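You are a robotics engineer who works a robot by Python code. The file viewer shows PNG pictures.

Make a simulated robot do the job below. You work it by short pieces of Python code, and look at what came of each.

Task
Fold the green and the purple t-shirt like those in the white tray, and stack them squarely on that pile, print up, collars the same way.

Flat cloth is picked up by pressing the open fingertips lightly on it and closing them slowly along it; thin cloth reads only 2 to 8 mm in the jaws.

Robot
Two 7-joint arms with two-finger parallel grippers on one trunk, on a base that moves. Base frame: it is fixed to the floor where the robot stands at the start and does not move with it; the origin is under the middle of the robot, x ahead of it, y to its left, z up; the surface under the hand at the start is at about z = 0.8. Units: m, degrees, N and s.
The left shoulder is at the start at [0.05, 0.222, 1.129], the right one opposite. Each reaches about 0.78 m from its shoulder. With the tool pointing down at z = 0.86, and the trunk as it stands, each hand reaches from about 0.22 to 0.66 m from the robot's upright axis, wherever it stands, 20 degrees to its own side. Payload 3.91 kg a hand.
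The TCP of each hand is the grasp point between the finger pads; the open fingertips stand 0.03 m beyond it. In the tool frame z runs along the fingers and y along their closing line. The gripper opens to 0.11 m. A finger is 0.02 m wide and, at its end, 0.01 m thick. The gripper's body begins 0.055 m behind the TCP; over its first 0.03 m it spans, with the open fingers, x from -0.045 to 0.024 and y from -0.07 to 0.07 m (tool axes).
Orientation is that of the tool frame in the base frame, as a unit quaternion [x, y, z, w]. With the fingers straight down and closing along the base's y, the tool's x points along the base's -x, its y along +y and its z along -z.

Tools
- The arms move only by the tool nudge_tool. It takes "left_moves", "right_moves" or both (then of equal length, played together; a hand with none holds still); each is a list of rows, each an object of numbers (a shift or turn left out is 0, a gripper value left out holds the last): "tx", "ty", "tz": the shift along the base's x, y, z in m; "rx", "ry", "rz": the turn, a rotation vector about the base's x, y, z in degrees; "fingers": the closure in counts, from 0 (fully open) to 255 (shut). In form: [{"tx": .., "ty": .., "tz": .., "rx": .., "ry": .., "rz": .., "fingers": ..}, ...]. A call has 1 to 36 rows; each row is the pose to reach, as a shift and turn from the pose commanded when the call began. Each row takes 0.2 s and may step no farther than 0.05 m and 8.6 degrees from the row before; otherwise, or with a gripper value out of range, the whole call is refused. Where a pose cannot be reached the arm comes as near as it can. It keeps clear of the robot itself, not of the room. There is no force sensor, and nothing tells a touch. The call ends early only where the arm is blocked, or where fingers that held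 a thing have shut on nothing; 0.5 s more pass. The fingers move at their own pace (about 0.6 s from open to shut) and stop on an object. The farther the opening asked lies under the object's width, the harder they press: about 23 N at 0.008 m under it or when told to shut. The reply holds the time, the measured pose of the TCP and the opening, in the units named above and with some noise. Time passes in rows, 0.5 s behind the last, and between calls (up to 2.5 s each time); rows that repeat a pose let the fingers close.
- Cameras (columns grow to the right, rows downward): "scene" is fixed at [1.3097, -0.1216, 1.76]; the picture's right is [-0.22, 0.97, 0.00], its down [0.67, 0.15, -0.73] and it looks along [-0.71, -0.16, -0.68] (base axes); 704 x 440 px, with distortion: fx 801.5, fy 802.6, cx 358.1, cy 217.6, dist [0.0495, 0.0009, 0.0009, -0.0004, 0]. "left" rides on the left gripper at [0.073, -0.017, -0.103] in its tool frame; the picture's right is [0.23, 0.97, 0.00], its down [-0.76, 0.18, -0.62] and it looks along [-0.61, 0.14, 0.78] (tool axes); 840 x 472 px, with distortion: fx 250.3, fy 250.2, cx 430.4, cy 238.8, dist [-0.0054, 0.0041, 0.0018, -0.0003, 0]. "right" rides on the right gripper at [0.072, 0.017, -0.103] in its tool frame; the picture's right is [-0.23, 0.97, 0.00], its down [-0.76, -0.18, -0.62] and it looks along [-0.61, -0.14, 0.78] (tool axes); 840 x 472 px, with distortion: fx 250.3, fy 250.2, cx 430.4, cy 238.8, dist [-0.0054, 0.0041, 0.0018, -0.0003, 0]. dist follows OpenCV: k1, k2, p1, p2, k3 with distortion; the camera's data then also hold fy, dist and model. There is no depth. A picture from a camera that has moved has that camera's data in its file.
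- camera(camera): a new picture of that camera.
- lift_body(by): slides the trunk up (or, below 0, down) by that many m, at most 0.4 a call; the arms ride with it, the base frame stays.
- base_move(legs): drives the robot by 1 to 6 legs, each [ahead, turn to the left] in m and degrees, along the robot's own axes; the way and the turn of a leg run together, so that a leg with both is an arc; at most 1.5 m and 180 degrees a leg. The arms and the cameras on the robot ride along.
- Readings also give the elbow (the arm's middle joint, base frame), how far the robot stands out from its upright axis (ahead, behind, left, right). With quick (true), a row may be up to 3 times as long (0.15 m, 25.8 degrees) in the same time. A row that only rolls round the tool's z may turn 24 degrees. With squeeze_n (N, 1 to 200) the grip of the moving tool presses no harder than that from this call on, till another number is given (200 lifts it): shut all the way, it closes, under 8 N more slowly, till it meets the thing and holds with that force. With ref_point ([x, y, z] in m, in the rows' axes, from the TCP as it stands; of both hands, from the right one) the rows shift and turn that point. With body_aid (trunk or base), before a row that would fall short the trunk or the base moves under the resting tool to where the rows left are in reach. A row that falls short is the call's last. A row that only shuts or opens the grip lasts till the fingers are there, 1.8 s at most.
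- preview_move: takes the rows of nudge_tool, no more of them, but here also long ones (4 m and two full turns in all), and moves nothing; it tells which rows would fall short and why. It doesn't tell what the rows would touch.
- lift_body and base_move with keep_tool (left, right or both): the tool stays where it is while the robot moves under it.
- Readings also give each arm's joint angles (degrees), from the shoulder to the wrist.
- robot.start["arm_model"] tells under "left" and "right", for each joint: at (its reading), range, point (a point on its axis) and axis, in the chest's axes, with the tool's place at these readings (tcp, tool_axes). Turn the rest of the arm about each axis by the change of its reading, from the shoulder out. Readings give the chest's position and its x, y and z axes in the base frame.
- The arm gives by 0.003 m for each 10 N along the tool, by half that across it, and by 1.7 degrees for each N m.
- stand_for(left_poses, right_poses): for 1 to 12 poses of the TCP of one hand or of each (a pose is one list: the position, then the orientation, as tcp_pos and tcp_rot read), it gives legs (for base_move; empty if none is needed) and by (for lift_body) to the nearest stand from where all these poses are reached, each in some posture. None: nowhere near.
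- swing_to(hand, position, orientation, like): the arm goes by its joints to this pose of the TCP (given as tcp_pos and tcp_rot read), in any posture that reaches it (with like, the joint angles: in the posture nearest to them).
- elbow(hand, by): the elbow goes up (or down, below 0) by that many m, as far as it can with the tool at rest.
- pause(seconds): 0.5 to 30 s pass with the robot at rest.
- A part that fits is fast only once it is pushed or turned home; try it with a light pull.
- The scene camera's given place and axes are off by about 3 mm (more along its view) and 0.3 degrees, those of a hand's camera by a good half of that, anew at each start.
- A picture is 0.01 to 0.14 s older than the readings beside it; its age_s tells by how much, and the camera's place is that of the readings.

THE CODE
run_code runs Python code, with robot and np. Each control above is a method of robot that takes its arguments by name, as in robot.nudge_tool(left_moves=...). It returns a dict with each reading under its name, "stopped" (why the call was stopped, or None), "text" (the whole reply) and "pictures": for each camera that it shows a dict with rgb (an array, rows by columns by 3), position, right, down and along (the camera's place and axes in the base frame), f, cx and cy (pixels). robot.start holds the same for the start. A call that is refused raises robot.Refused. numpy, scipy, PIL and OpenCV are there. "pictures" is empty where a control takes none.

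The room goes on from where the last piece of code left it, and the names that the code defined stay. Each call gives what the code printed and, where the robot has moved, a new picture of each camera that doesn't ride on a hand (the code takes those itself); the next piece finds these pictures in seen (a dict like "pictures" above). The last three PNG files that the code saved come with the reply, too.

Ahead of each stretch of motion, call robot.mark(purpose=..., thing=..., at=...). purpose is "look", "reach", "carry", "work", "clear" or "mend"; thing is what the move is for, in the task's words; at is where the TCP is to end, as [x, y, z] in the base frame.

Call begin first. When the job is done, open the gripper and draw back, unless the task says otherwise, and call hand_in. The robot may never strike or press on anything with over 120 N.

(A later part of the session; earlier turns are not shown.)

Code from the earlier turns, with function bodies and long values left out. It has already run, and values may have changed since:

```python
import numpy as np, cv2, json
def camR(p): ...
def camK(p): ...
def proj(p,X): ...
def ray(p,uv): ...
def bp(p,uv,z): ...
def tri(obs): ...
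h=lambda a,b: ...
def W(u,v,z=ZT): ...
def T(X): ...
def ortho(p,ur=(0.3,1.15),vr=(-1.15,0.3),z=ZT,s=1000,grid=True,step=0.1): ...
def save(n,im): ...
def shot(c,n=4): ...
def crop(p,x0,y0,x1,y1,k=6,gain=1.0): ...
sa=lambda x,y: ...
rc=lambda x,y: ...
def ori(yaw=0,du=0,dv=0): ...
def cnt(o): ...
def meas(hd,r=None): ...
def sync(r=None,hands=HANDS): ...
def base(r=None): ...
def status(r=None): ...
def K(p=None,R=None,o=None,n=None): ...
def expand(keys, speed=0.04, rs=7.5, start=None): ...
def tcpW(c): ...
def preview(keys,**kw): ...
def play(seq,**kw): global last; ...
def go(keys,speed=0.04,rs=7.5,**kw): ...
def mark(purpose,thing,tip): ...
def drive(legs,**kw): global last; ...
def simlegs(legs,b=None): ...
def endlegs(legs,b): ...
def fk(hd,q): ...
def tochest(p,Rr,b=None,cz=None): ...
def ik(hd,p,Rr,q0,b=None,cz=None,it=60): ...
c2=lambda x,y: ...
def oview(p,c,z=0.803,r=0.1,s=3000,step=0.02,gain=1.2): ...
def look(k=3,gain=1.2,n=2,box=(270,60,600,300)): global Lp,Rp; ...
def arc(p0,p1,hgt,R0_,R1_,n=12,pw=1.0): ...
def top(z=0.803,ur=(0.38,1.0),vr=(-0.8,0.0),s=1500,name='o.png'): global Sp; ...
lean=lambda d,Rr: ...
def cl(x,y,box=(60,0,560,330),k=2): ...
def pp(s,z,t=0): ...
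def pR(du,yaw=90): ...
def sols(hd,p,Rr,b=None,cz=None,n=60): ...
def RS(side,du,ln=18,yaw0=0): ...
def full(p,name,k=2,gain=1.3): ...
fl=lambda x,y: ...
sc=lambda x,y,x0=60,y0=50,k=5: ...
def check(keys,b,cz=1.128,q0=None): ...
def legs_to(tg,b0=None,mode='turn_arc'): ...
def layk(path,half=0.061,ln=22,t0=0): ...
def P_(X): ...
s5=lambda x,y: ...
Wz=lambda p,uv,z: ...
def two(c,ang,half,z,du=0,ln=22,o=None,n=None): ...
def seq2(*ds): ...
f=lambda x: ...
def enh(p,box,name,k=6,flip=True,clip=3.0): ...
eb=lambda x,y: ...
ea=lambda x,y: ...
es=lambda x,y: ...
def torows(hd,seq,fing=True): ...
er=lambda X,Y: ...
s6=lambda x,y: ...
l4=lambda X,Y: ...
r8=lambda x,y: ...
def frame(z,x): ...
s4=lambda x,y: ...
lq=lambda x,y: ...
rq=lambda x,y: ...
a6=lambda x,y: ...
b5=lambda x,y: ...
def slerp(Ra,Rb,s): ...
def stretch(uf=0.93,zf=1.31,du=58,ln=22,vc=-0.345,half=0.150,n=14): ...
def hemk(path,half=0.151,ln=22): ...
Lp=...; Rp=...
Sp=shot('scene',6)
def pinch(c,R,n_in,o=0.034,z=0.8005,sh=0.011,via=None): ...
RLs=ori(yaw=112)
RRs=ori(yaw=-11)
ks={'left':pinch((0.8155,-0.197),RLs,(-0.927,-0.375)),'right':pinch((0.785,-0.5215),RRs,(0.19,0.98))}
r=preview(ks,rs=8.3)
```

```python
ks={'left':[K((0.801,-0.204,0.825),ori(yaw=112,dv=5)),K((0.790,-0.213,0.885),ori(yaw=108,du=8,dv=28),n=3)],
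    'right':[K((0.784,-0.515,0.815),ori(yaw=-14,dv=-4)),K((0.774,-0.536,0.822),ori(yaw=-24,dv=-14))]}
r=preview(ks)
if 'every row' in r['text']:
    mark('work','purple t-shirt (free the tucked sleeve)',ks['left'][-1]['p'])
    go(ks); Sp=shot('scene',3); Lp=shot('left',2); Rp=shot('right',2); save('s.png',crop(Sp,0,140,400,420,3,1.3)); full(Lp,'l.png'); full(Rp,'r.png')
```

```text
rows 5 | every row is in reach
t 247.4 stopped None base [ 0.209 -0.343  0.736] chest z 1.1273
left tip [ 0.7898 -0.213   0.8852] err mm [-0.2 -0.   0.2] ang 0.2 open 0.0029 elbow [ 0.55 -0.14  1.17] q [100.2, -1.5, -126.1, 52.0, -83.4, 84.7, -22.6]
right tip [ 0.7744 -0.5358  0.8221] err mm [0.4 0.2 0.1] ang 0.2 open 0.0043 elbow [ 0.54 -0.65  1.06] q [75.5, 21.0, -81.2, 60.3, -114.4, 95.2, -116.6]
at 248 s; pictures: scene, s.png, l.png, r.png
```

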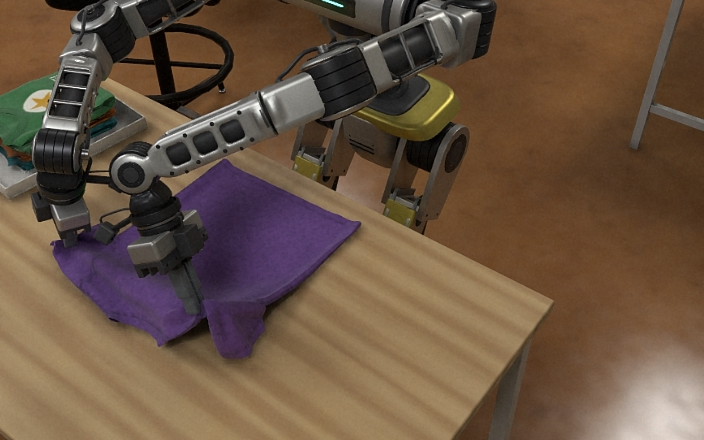

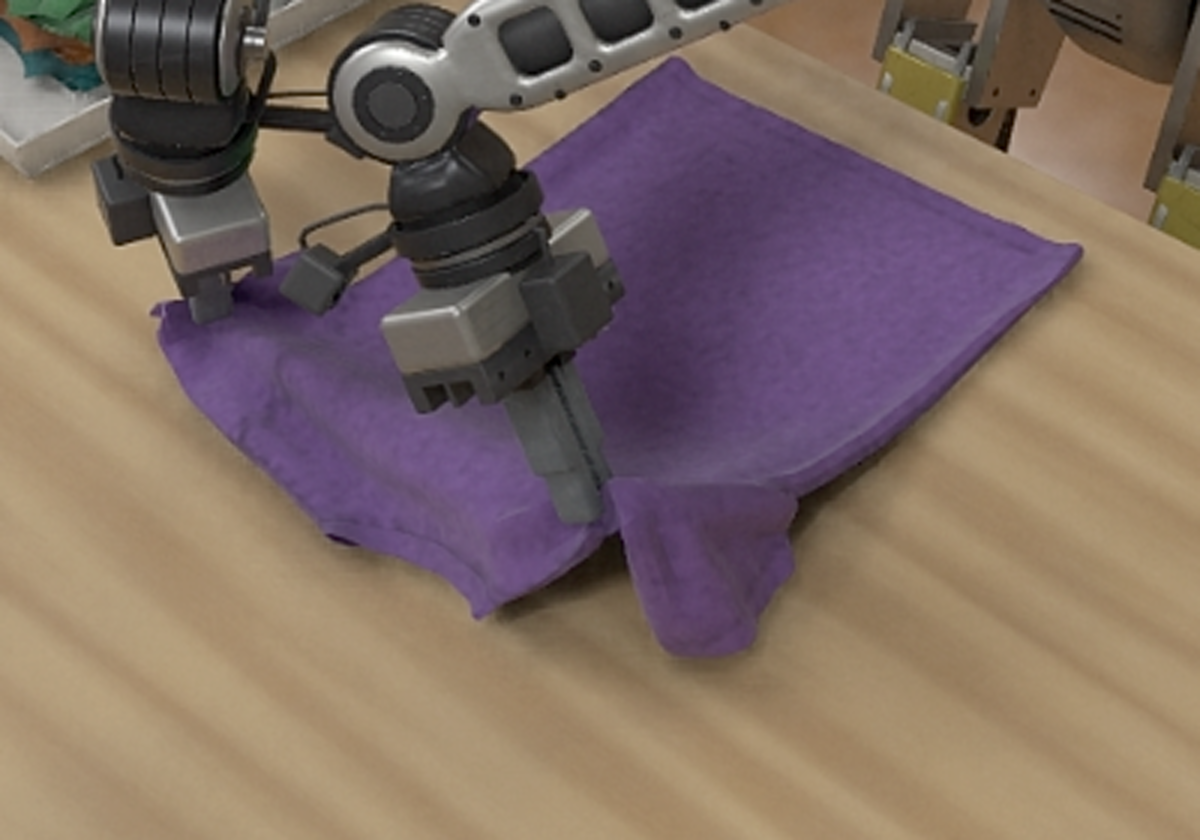

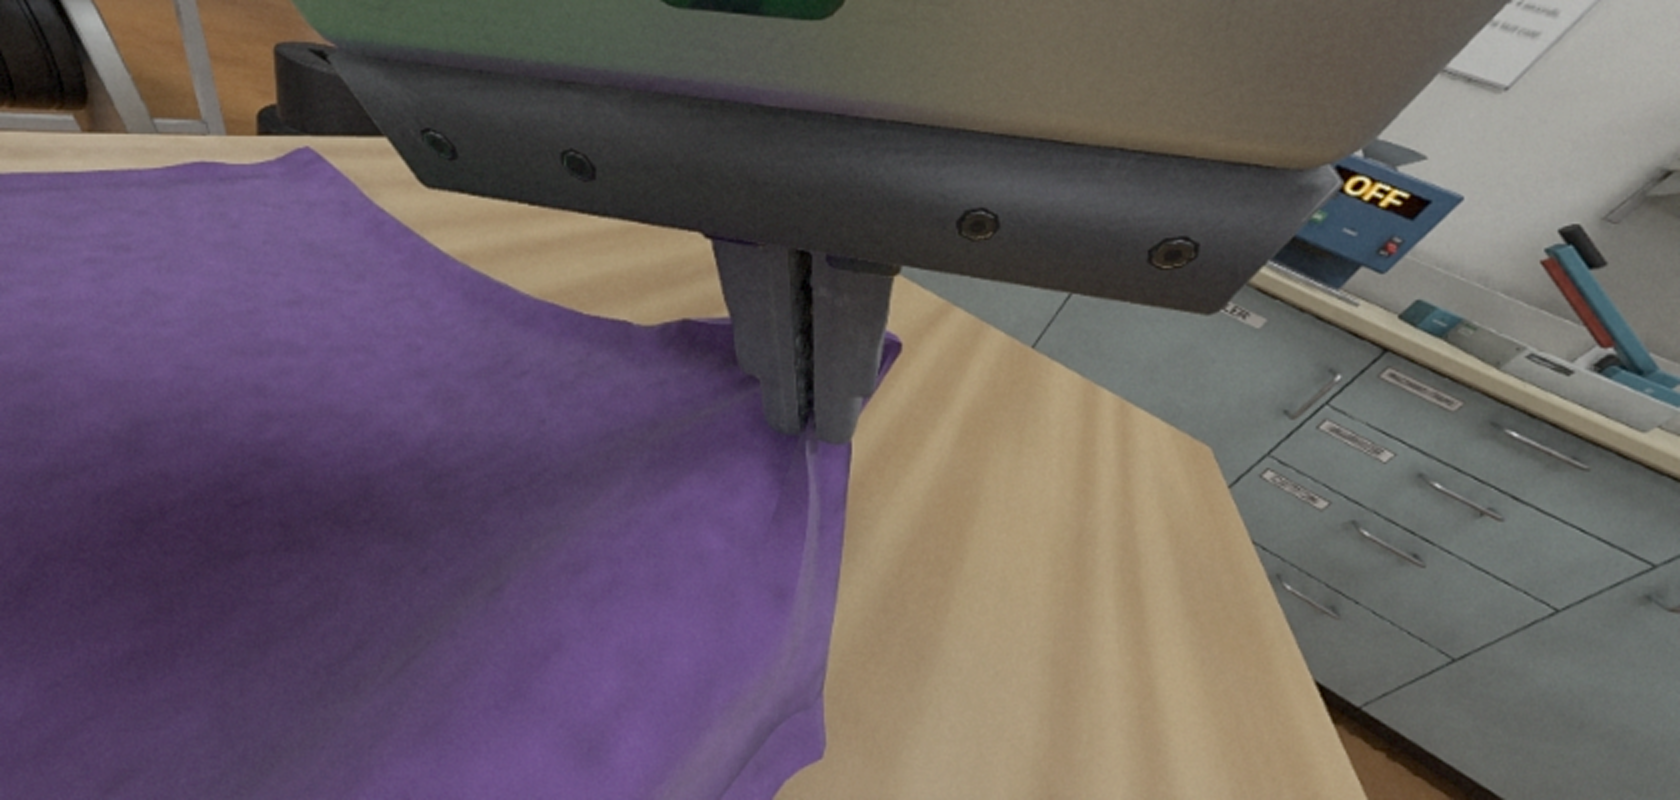

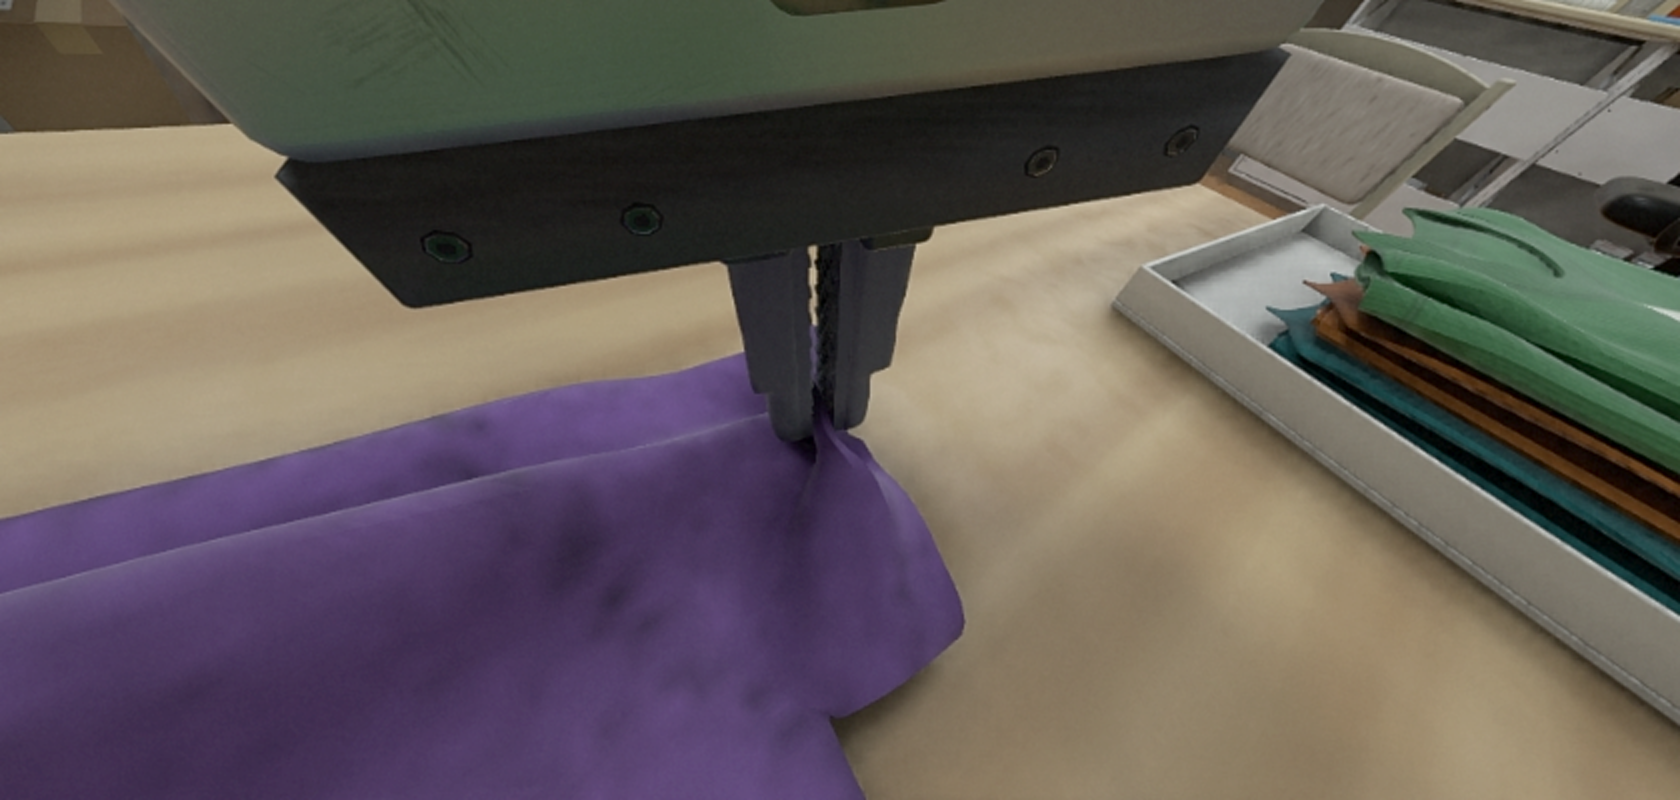

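```python
X,e=tri([(Sp,(225,357)),(Lp,(390,227.5))]); print(T(X).round(3),e)
ks={'left':[K((0.792,-0.214,0.85),ori(yaw=108,du=6,dv=26),n=2),K((0.798,-0.211,0.822),ori(yaw=110,du=3,dv=18),n=2),K((0.803,-0.204,0.807),ori(yaw=112,dv=6),n=2)],
    'right':[K((0.774,-0.539,0.818),ori(yaw=-24,dv=-12)),K((0.774,-0.541,0.812),ori(yaw=-24,dv=-8)),K((0.774,-0.541,0.807),ori(yaw=-24,dv=-4))]}
mark('work','purple t-shirt (spread the sleeves flat)',ks['left'][-1]['p'])
go(ks); top(ur=(0.38,1.02),vr=(-0.7,0.0)); Lp=shot('left',2); Rp=shot('right',2);  full(Lp,'l.png'); full(Rp,'r.png')
```

```text
[ 0.805 -0.132  0.871] [0.011025850549808982, 0.011025850549808845]
t 249.5 stopped None base [ 0.209 -0.343  0.736] chest z 1.1273
left tip [ 0.8025 -0.2036  0.8077] err mm [-0.5  0.4  0.7] ang 0.4 open 0.0029 elbow [ 0.55 -0.1   1.11] q [88.4, 6.0, -116.9, 40.0, -75.1, 74.4, -36.2]
right tip [ 0.774  -0.5401  0.8067] err mm [-0.   0.9 -0.3] ang 0.3 open 0.0043 elbow [ 0.53 -0.67  1.05] q [72.3, 26.0, -77.1, 61.9, -109.9, 89.2, -120.6]
at 250 s; pictures: scene, o.png, l.png, r.png
```

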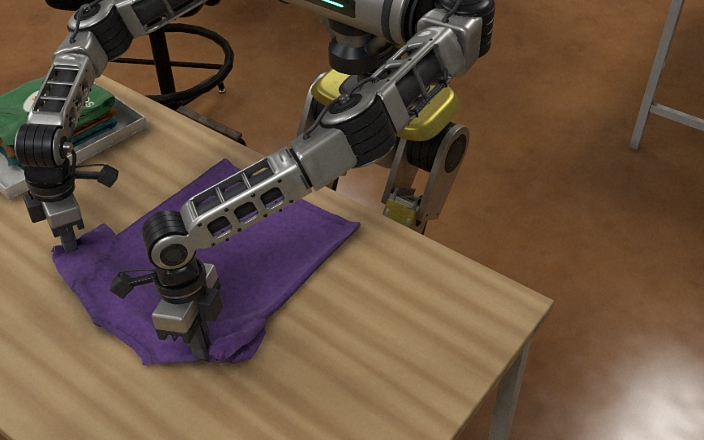

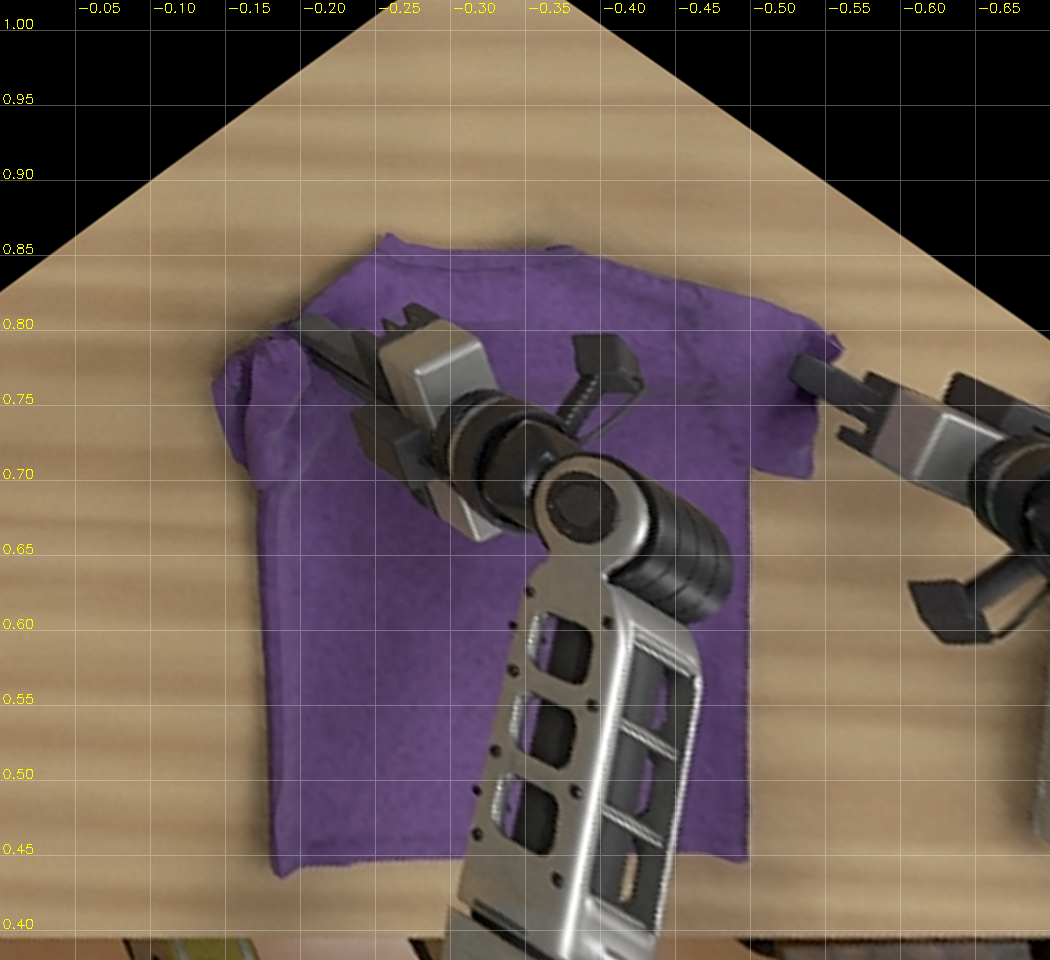

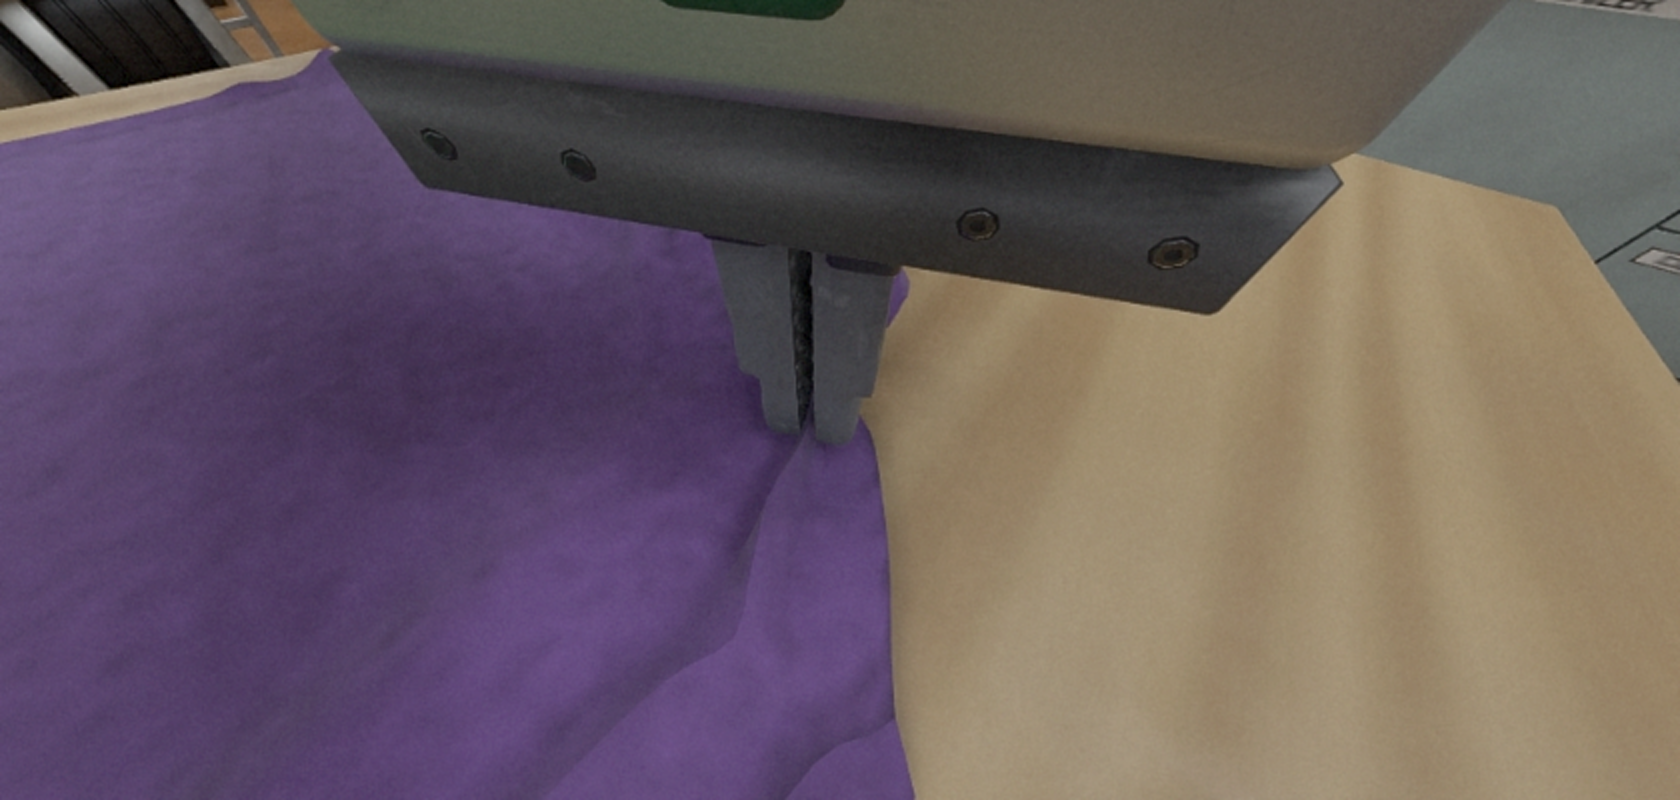

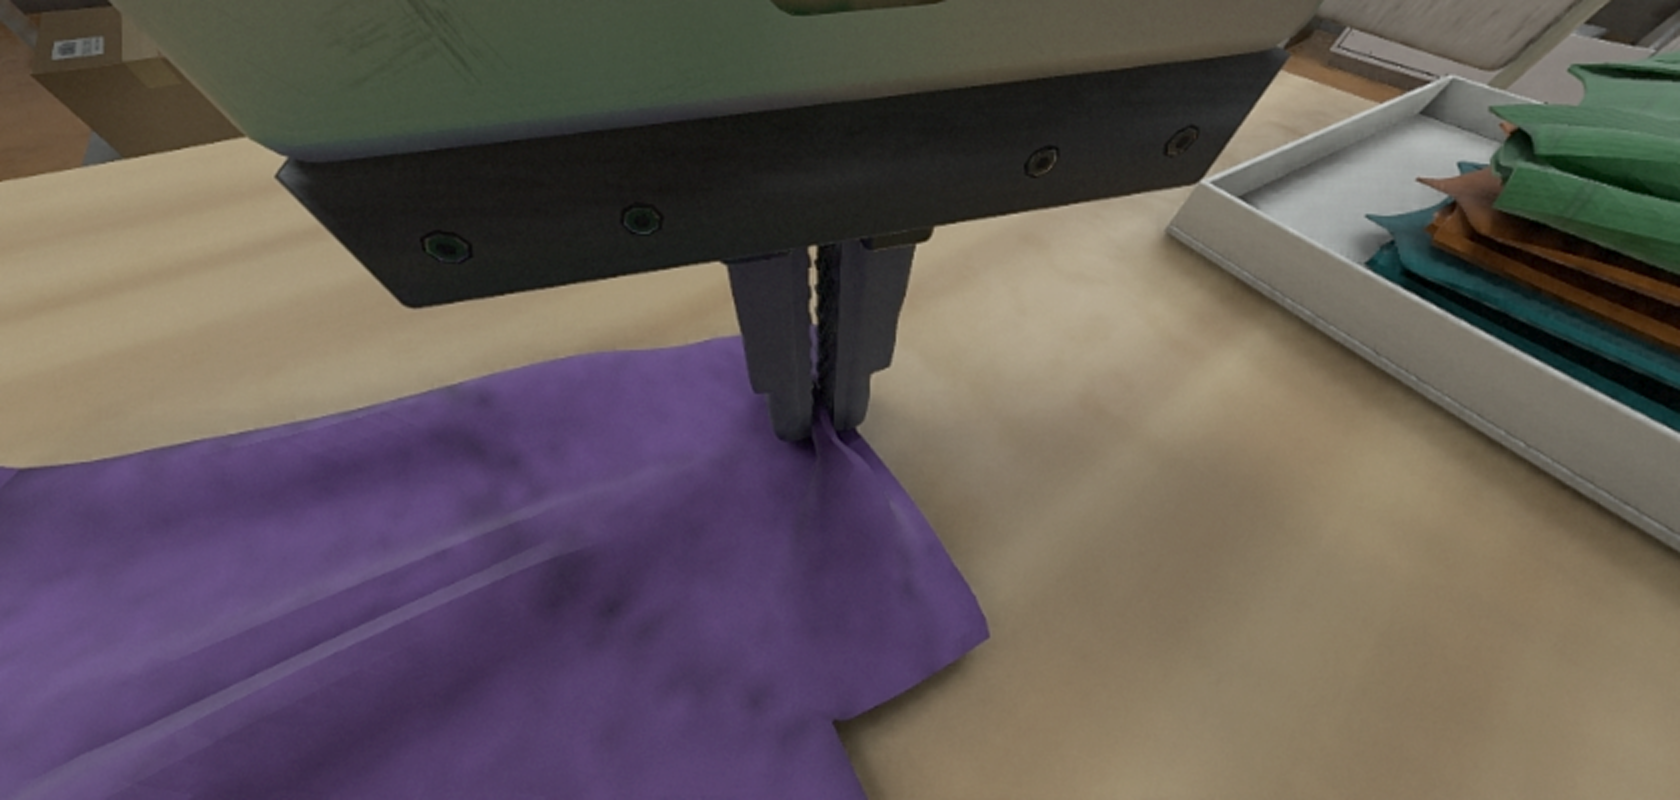

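```python
Sp=shot('scene',8)
enh(Sp,(180,280,310,395),'a.png',9,flip=True,clip=3)
enh(Sp,(40,230,200,380),'b.png',7,flip=True,clip=3)
save('d.png',np.hstack([ortho(Lp,(0.60,0.92),(-0.62,-0.04),0.805,1500,step=0.05),ortho(Rp,(0.60,0.92),(-0.62,-0.04),0.805,1500,step=0.05)]))
```

```text
at 250 s; pictures: a.png, b.png, d.png
```

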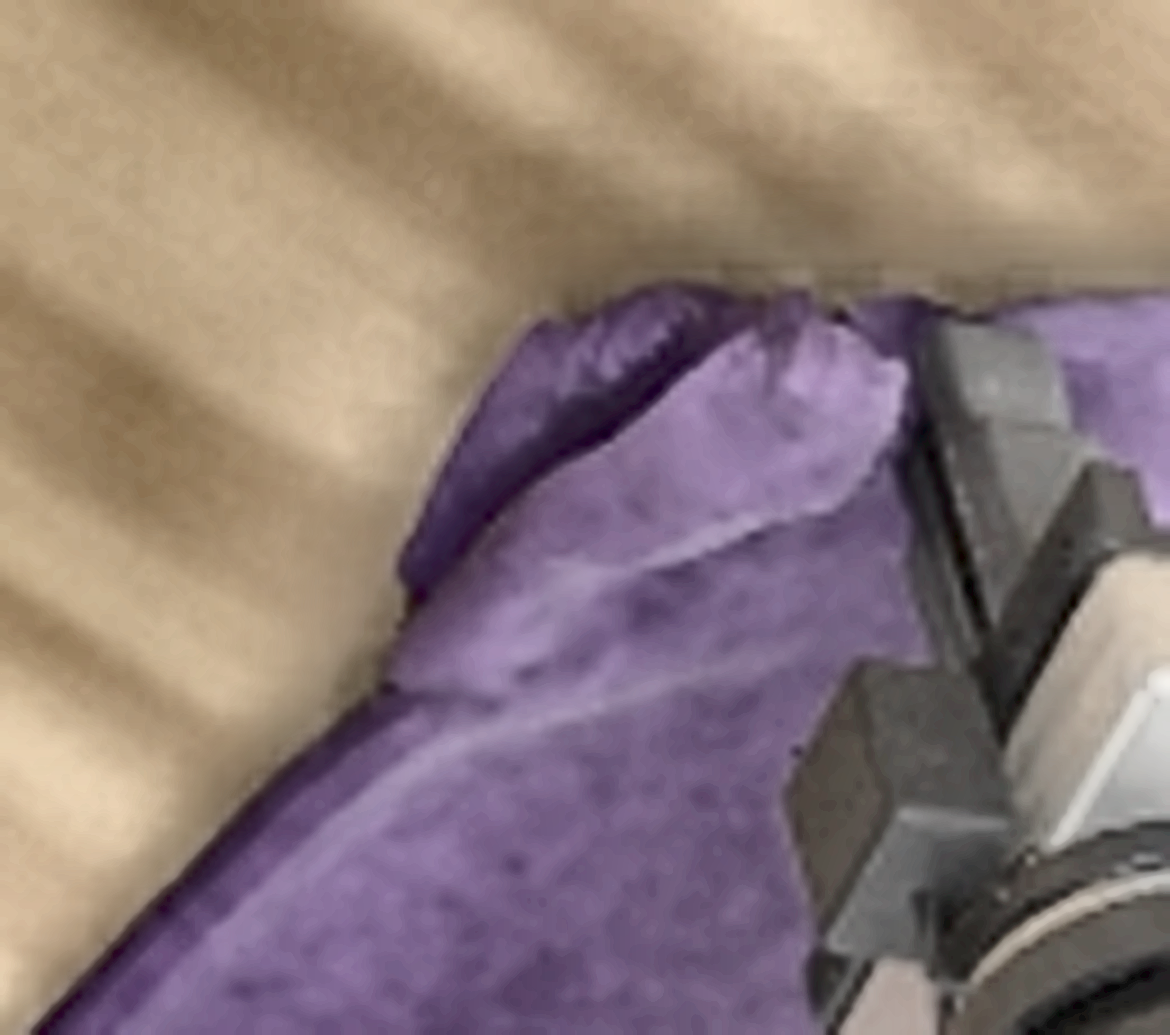

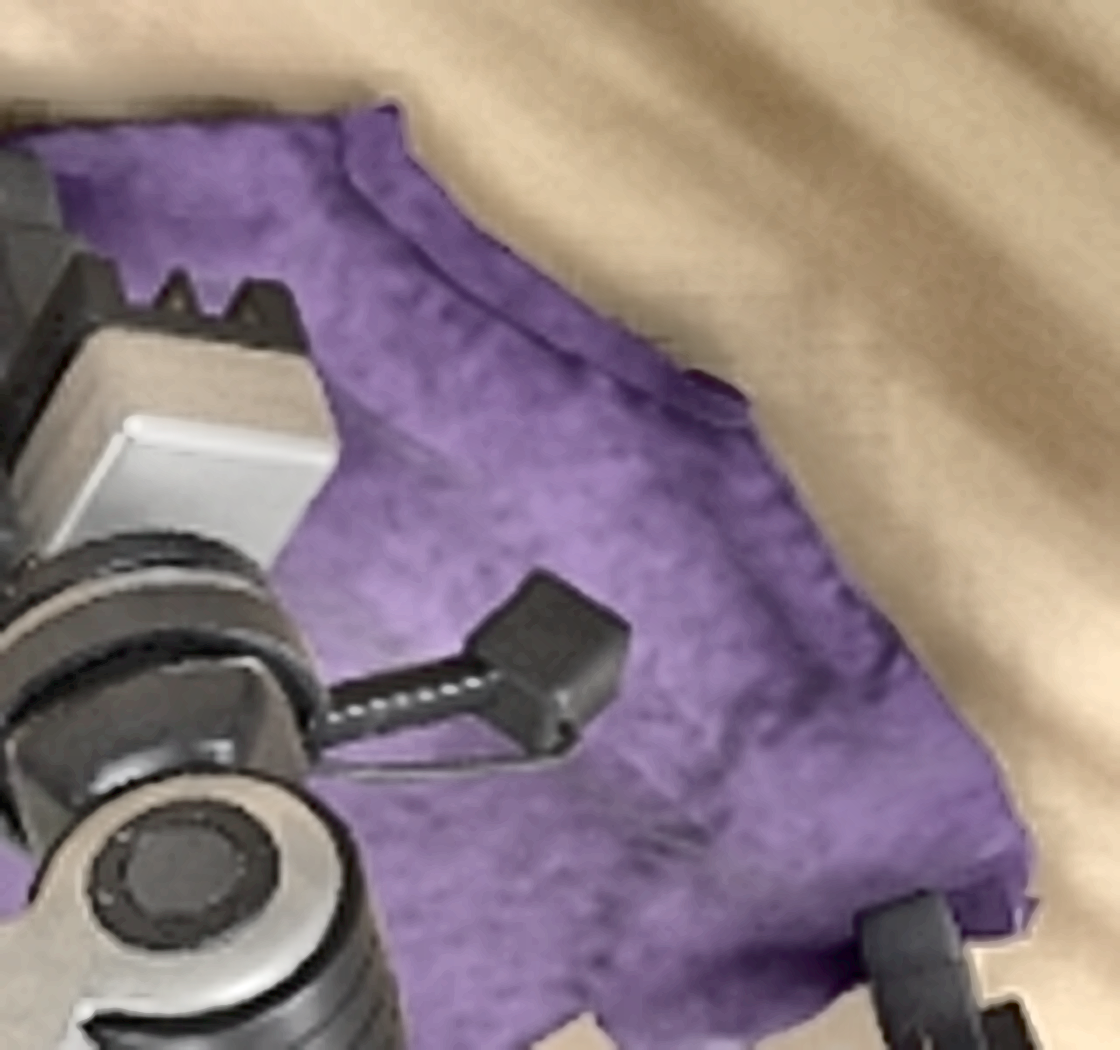

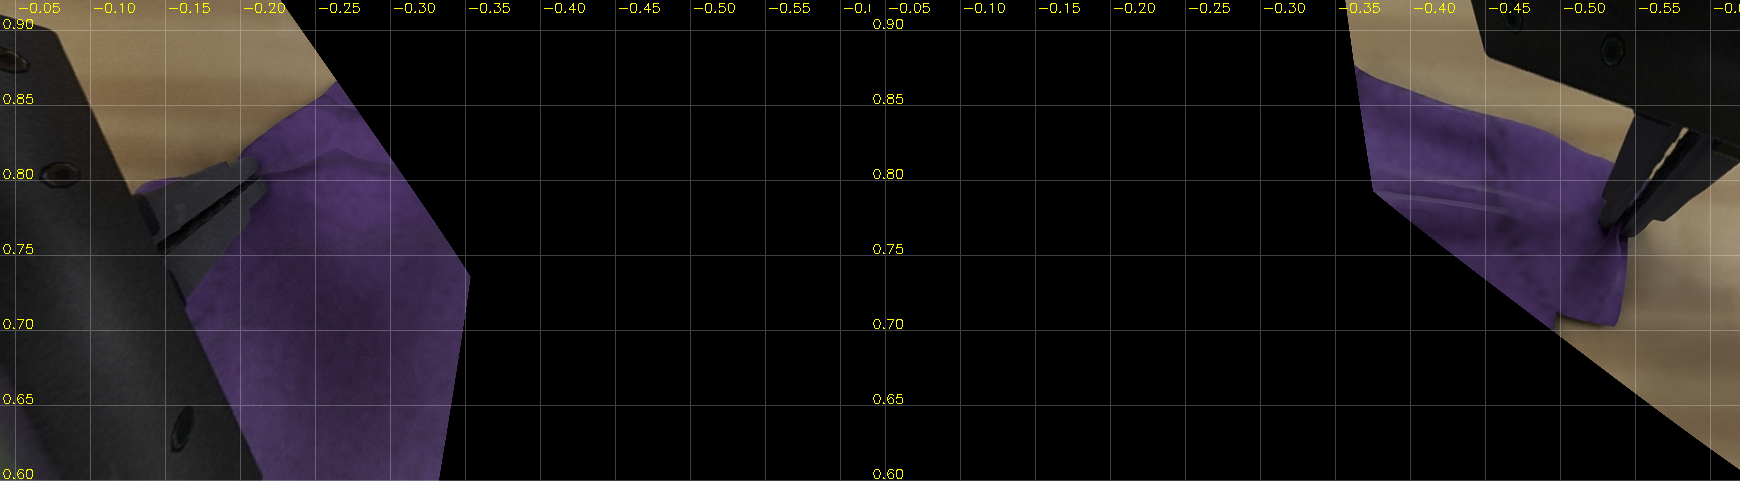

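```python
ks={'left':[K((0.806,-0.225,0.812),ori(yaw=110,dv=10),n=2),K((0.808,-0.255,0.810),ori(yaw=108,dv=10),n=2)]}
mark('mend','purple t-shirt (unroll the left sleeve)',ks['left'][-1]['p'])
go(ks); top(ur=(0.38,1.02),vr=(-0.7,0.0)); Sp=shot('scene',6); enh(Sp,(160,270,290,385),'a.png',9,flip=True,clip=3)
```

```text
t 251.0 stopped None base [ 0.209 -0.343  0.736] chest z 1.1273
left tip [ 0.8078 -0.2548  0.8101] err mm [-0.2  0.2  0.1] ang 0.2 open 0.0029 elbow [ 0.54 -0.19  1.08] q [83.1, -11.4, -117.2, 14.8, -75.8, 81.1, -46.0]
right tip [ 0.774  -0.54    0.8066] err mm [-0.   1.  -0.4] ang 0.4 open 0.0043 elbow [ 0.53 -0.67  1.05] q [72.3, 25.9, -77.2, 61.9, -109.9, 89.2, -120.5]
at 251 s; pictures: scene, o.png, a.png
```

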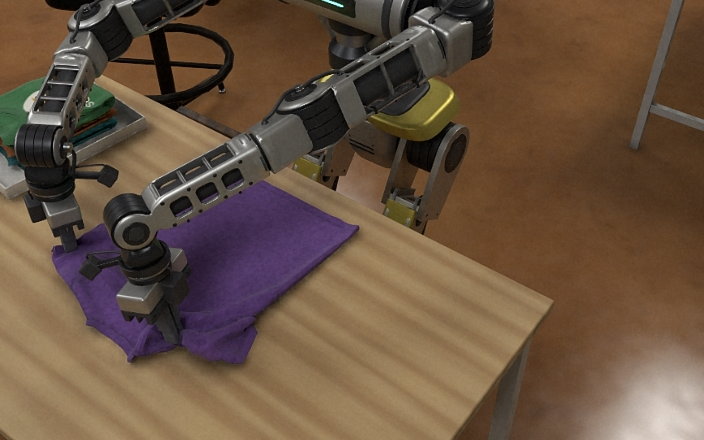

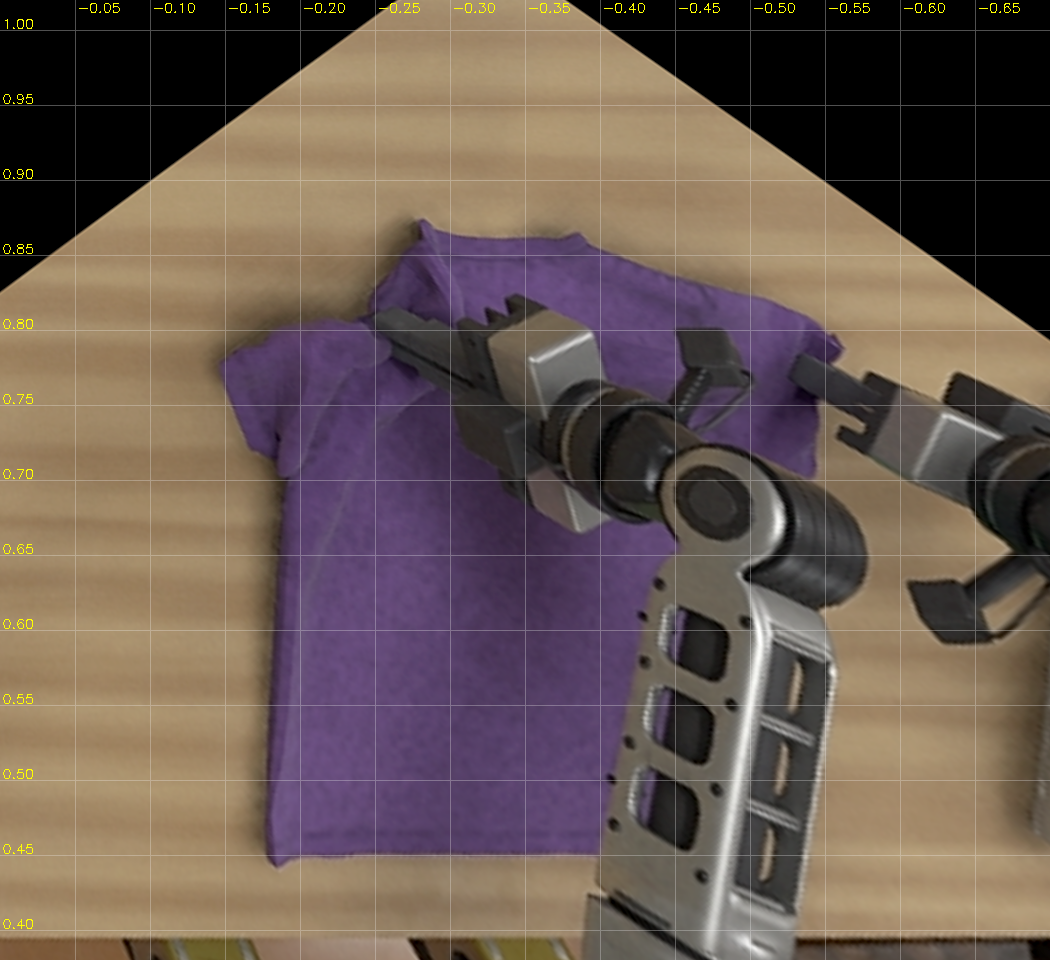

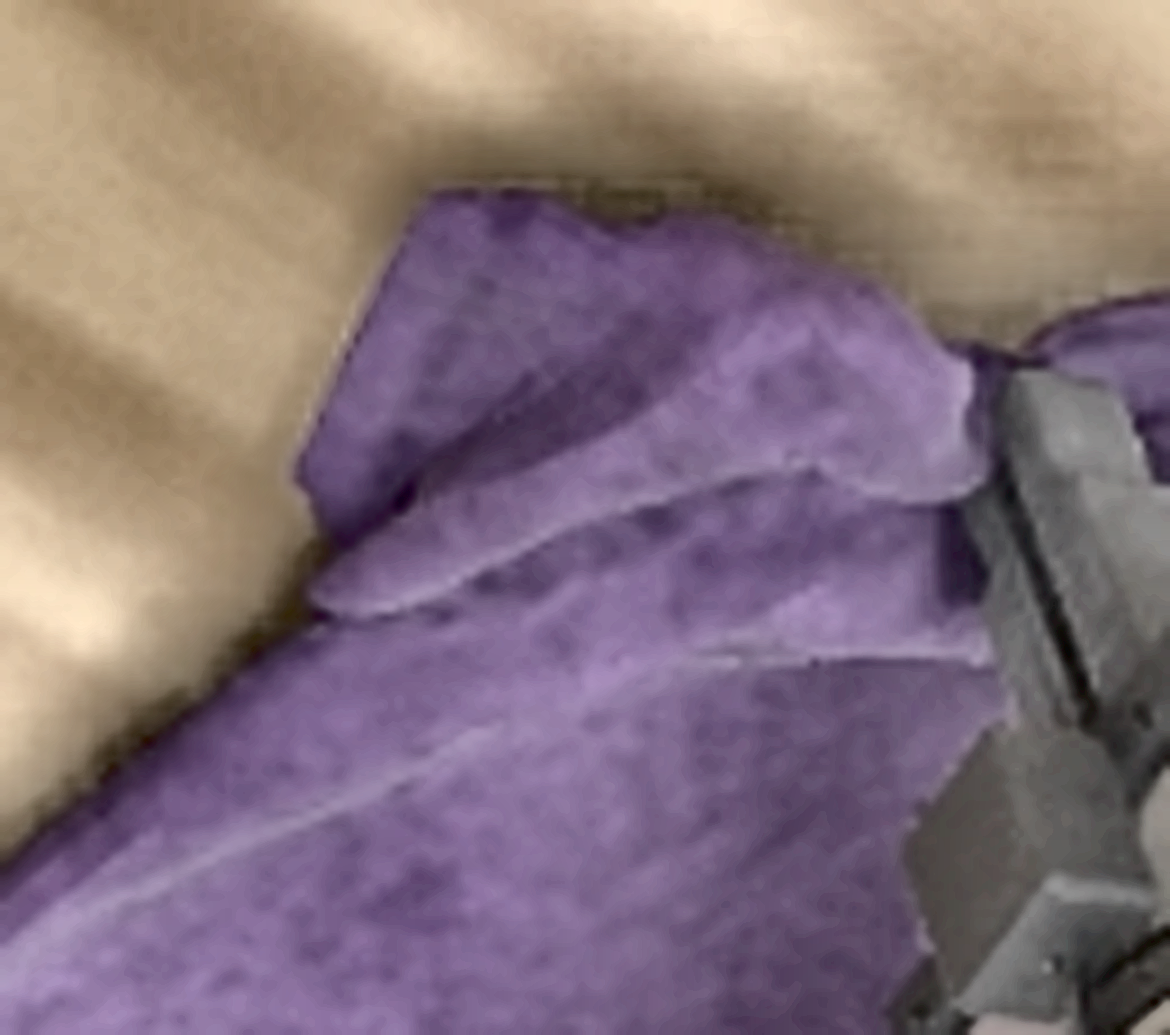

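```python
ks={'left':[K((0.808,-0.254,0.812),ori(yaw=108,dv=10),0.026,2),K((0.802,-0.245,0.85),ori(yaw=95,dv=8),0.034),K((0.755,-0.172,0.865),ori(yaw=15),0.034)]}
r=preview(ks,rs=8.3)
mark('reach','purple t-shirt (left sleeve tip)',(0.755,-0.172,0.80))
go(ks,rs=8.3); Sp=shot('scene',4); Lp=shot('left',3)
save('c.png',np.hstack([oview(Lp,(0.76,-0.19),0.805,0.1),oview(Sp,(0.76,-0.19),0.805,0.1)])); full(Lp,'l.png')
```

```text
rows 14 | every row is in reach
t 254.6 stopped None base [ 0.209 -0.343  0.736] chest z 1.1255
left tip [ 0.7547 -0.1716  0.8655] err mm [-0.3  0.4  0.5] ang 0.4 open 0.0339 elbow [ 0.53 -0.    1.15] q [97.0, 26.0, -110.7, 70.0, -77.5, 75.6, -124.7]
right tip [ 0.774  -0.5402  0.8065] err mm [-0.   0.8 -0.5] ang 0.4 open 0.0043 elbow [ 0.53 -0.67  1.05] q [72.5, 26.0, -77.1, 62.0, -109.8, 89.4, -120.5]
at 255 s; pictures: scene, c.png, l.png
```

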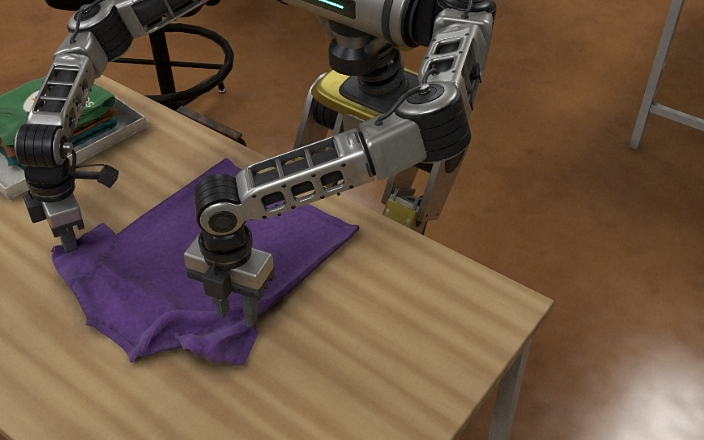

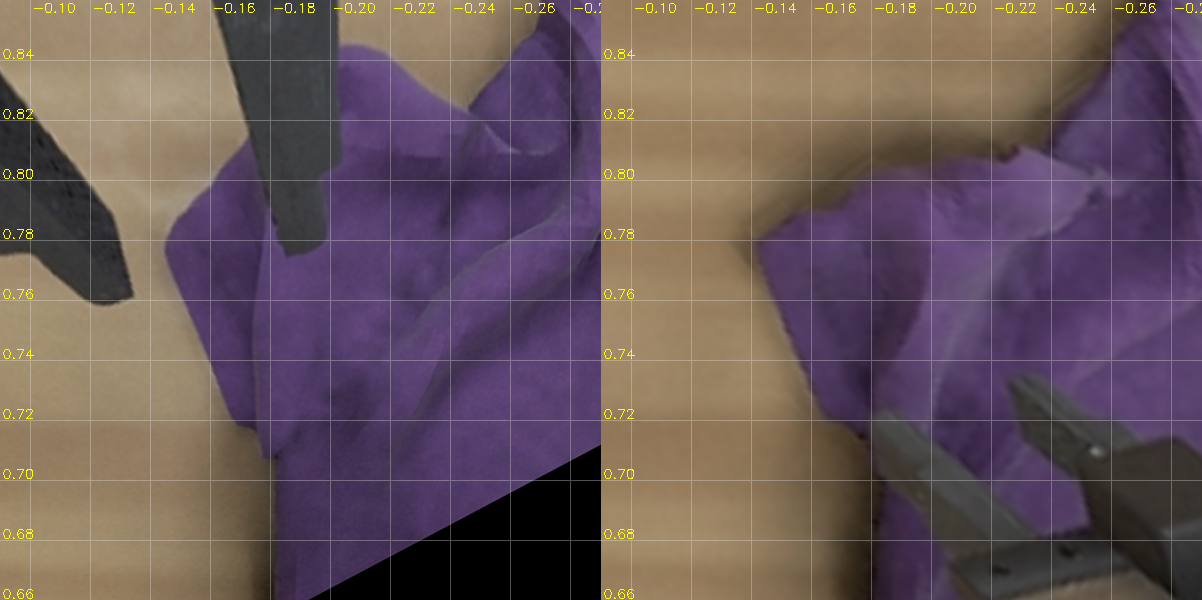

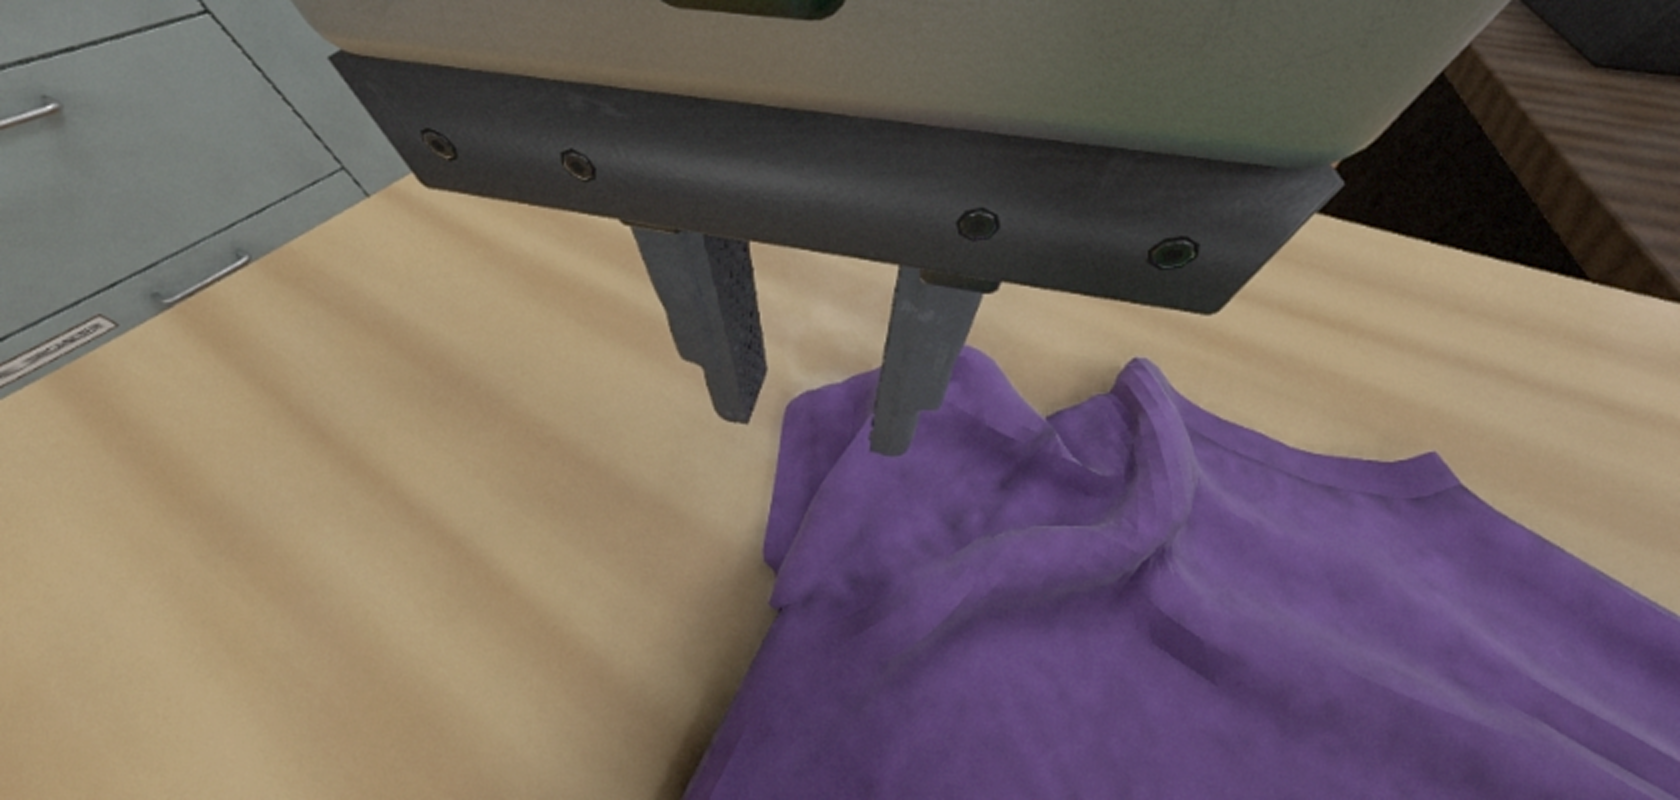

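```python
RLs=ori(yaw=20); n=np.array([0.34,-0.94,0]); c=np.array([0.772,-0.166,0.8005])
ks={'left':[K(c-n*0.010+[0,0,0.03],RLs,0.030),K(c-n*0.007+[0,0,0.011],RLs,0.030,1),K(c+[0,0,0.005],RLs,0.030,1),K(c,RLs,0.030,2),K(c+n*0.009,RLs,0.010,6),K(c+n*0.011,RLs,0.0,2),K(n=1)]}
go(ks); Lp=shot('left',3); full(Lp,'l.png')
```

```text
t 257.9 stopped None base [ 0.209 -0.343  0.736] chest z 1.1255
left tip [ 0.776  -0.1762  0.8033] err mm [0.3 0.1 2.8] ang 0.3 open 0.0032 elbow [ 0.54 -0.03  1.11] q [88.8, 19.9, -111.3, 57.7, -79.1, 71.0, -124.6]
right tip [ 0.7736 -0.5402  0.8067] err mm [-0.4  0.8 -0.3] ang 0.4 open 0.0043 elbow [ 0.53 -0.67  1.05] q [72.5, 26.0, -77.1, 62.0, -109.8, 89.4, -120.5]
at 258 s; pictures: scene, l.png
```

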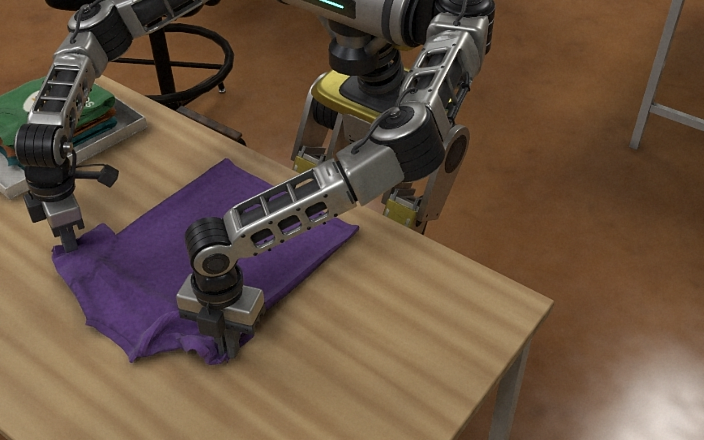

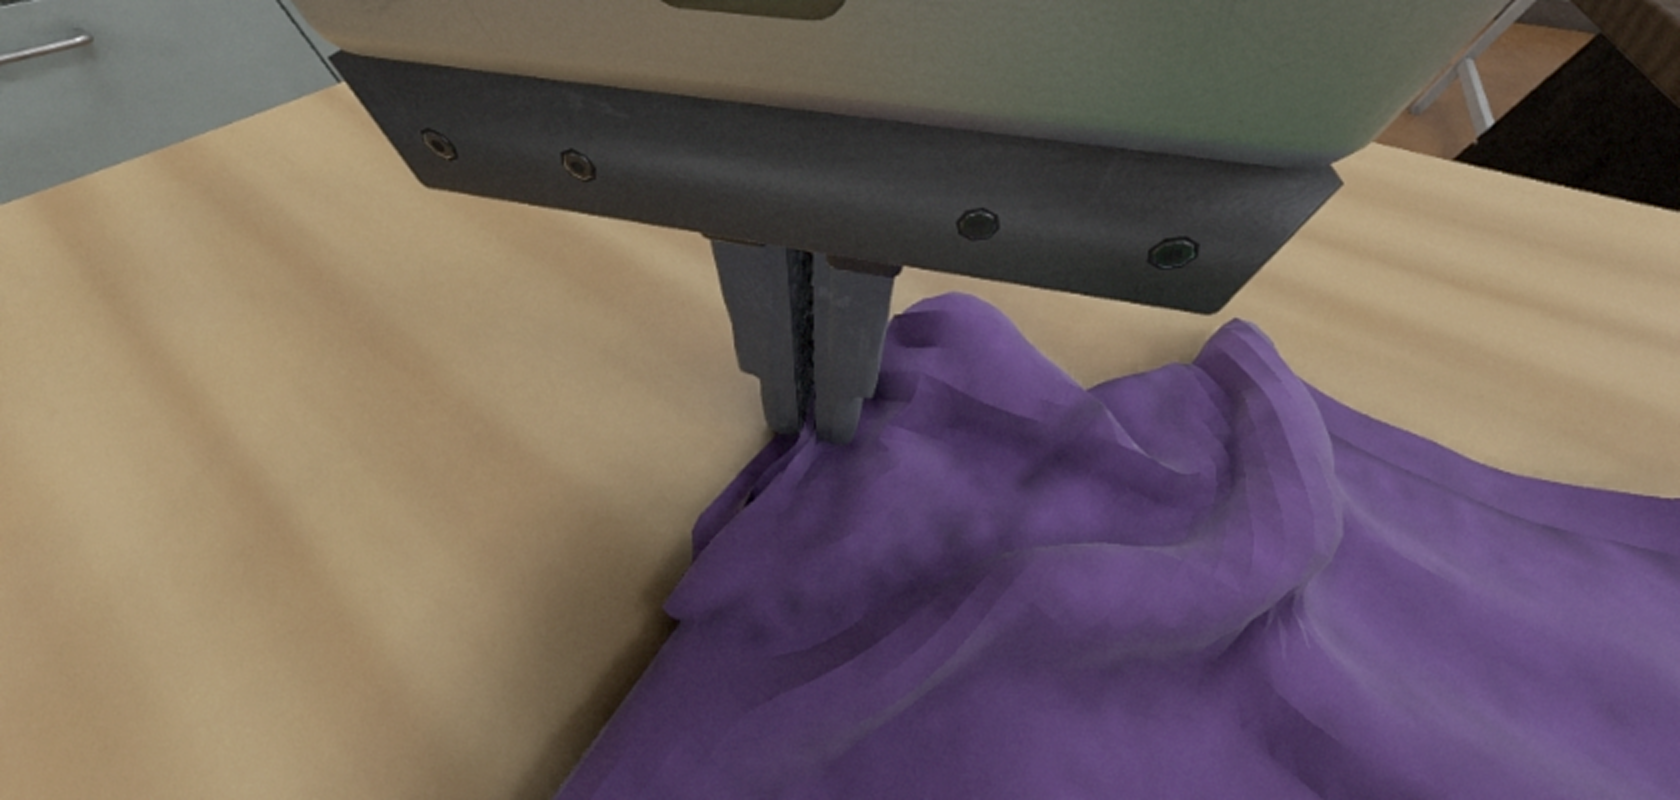

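```python
ks={'left':[K((0.776,-0.168,0.815),ori(yaw=20,dv=4)),K((0.777,-0.135,0.818),ori(yaw=22,dv=8),n=2),K((0.777,-0.116,0.810),ori(yaw=22,dv=6),n=2)]}
mark('work','purple t-shirt (spread the sleeves flat)',ks['left'][-1]['p'])
go(ks); top(ur=(0.38,1.02),vr=(-0.7,0.0)); Lp=shot('left',2); Rp=shot('right',2);  full(Lp,'l.png'); full(Rp,'r.png')
```

```text
t 259.4 stopped None base [ 0.209 -0.343  0.736] chest z 1.1264
left tip [ 0.7768 -0.1165  0.8104] err mm [-0.2 -0.5  0.4] ang 0.2 open 0.0032 elbow [ 0.54 -0.01  1.12] q [91.6, 23.7, -115.7, 59.1, -80.7, 72.6, -124.6]
right tip [ 0.774  -0.5401  0.8066] err mm [ 0.   0.9 -0.4] ang 0.4 open 0.0043 elbow [ 0.53 -0.67  1.05] q [72.4, 26.0, -77.1, 62.0, -109.8, 89.3, -120.5]
at 259 s; pictures: scene, o.png, l.png, r.png
```

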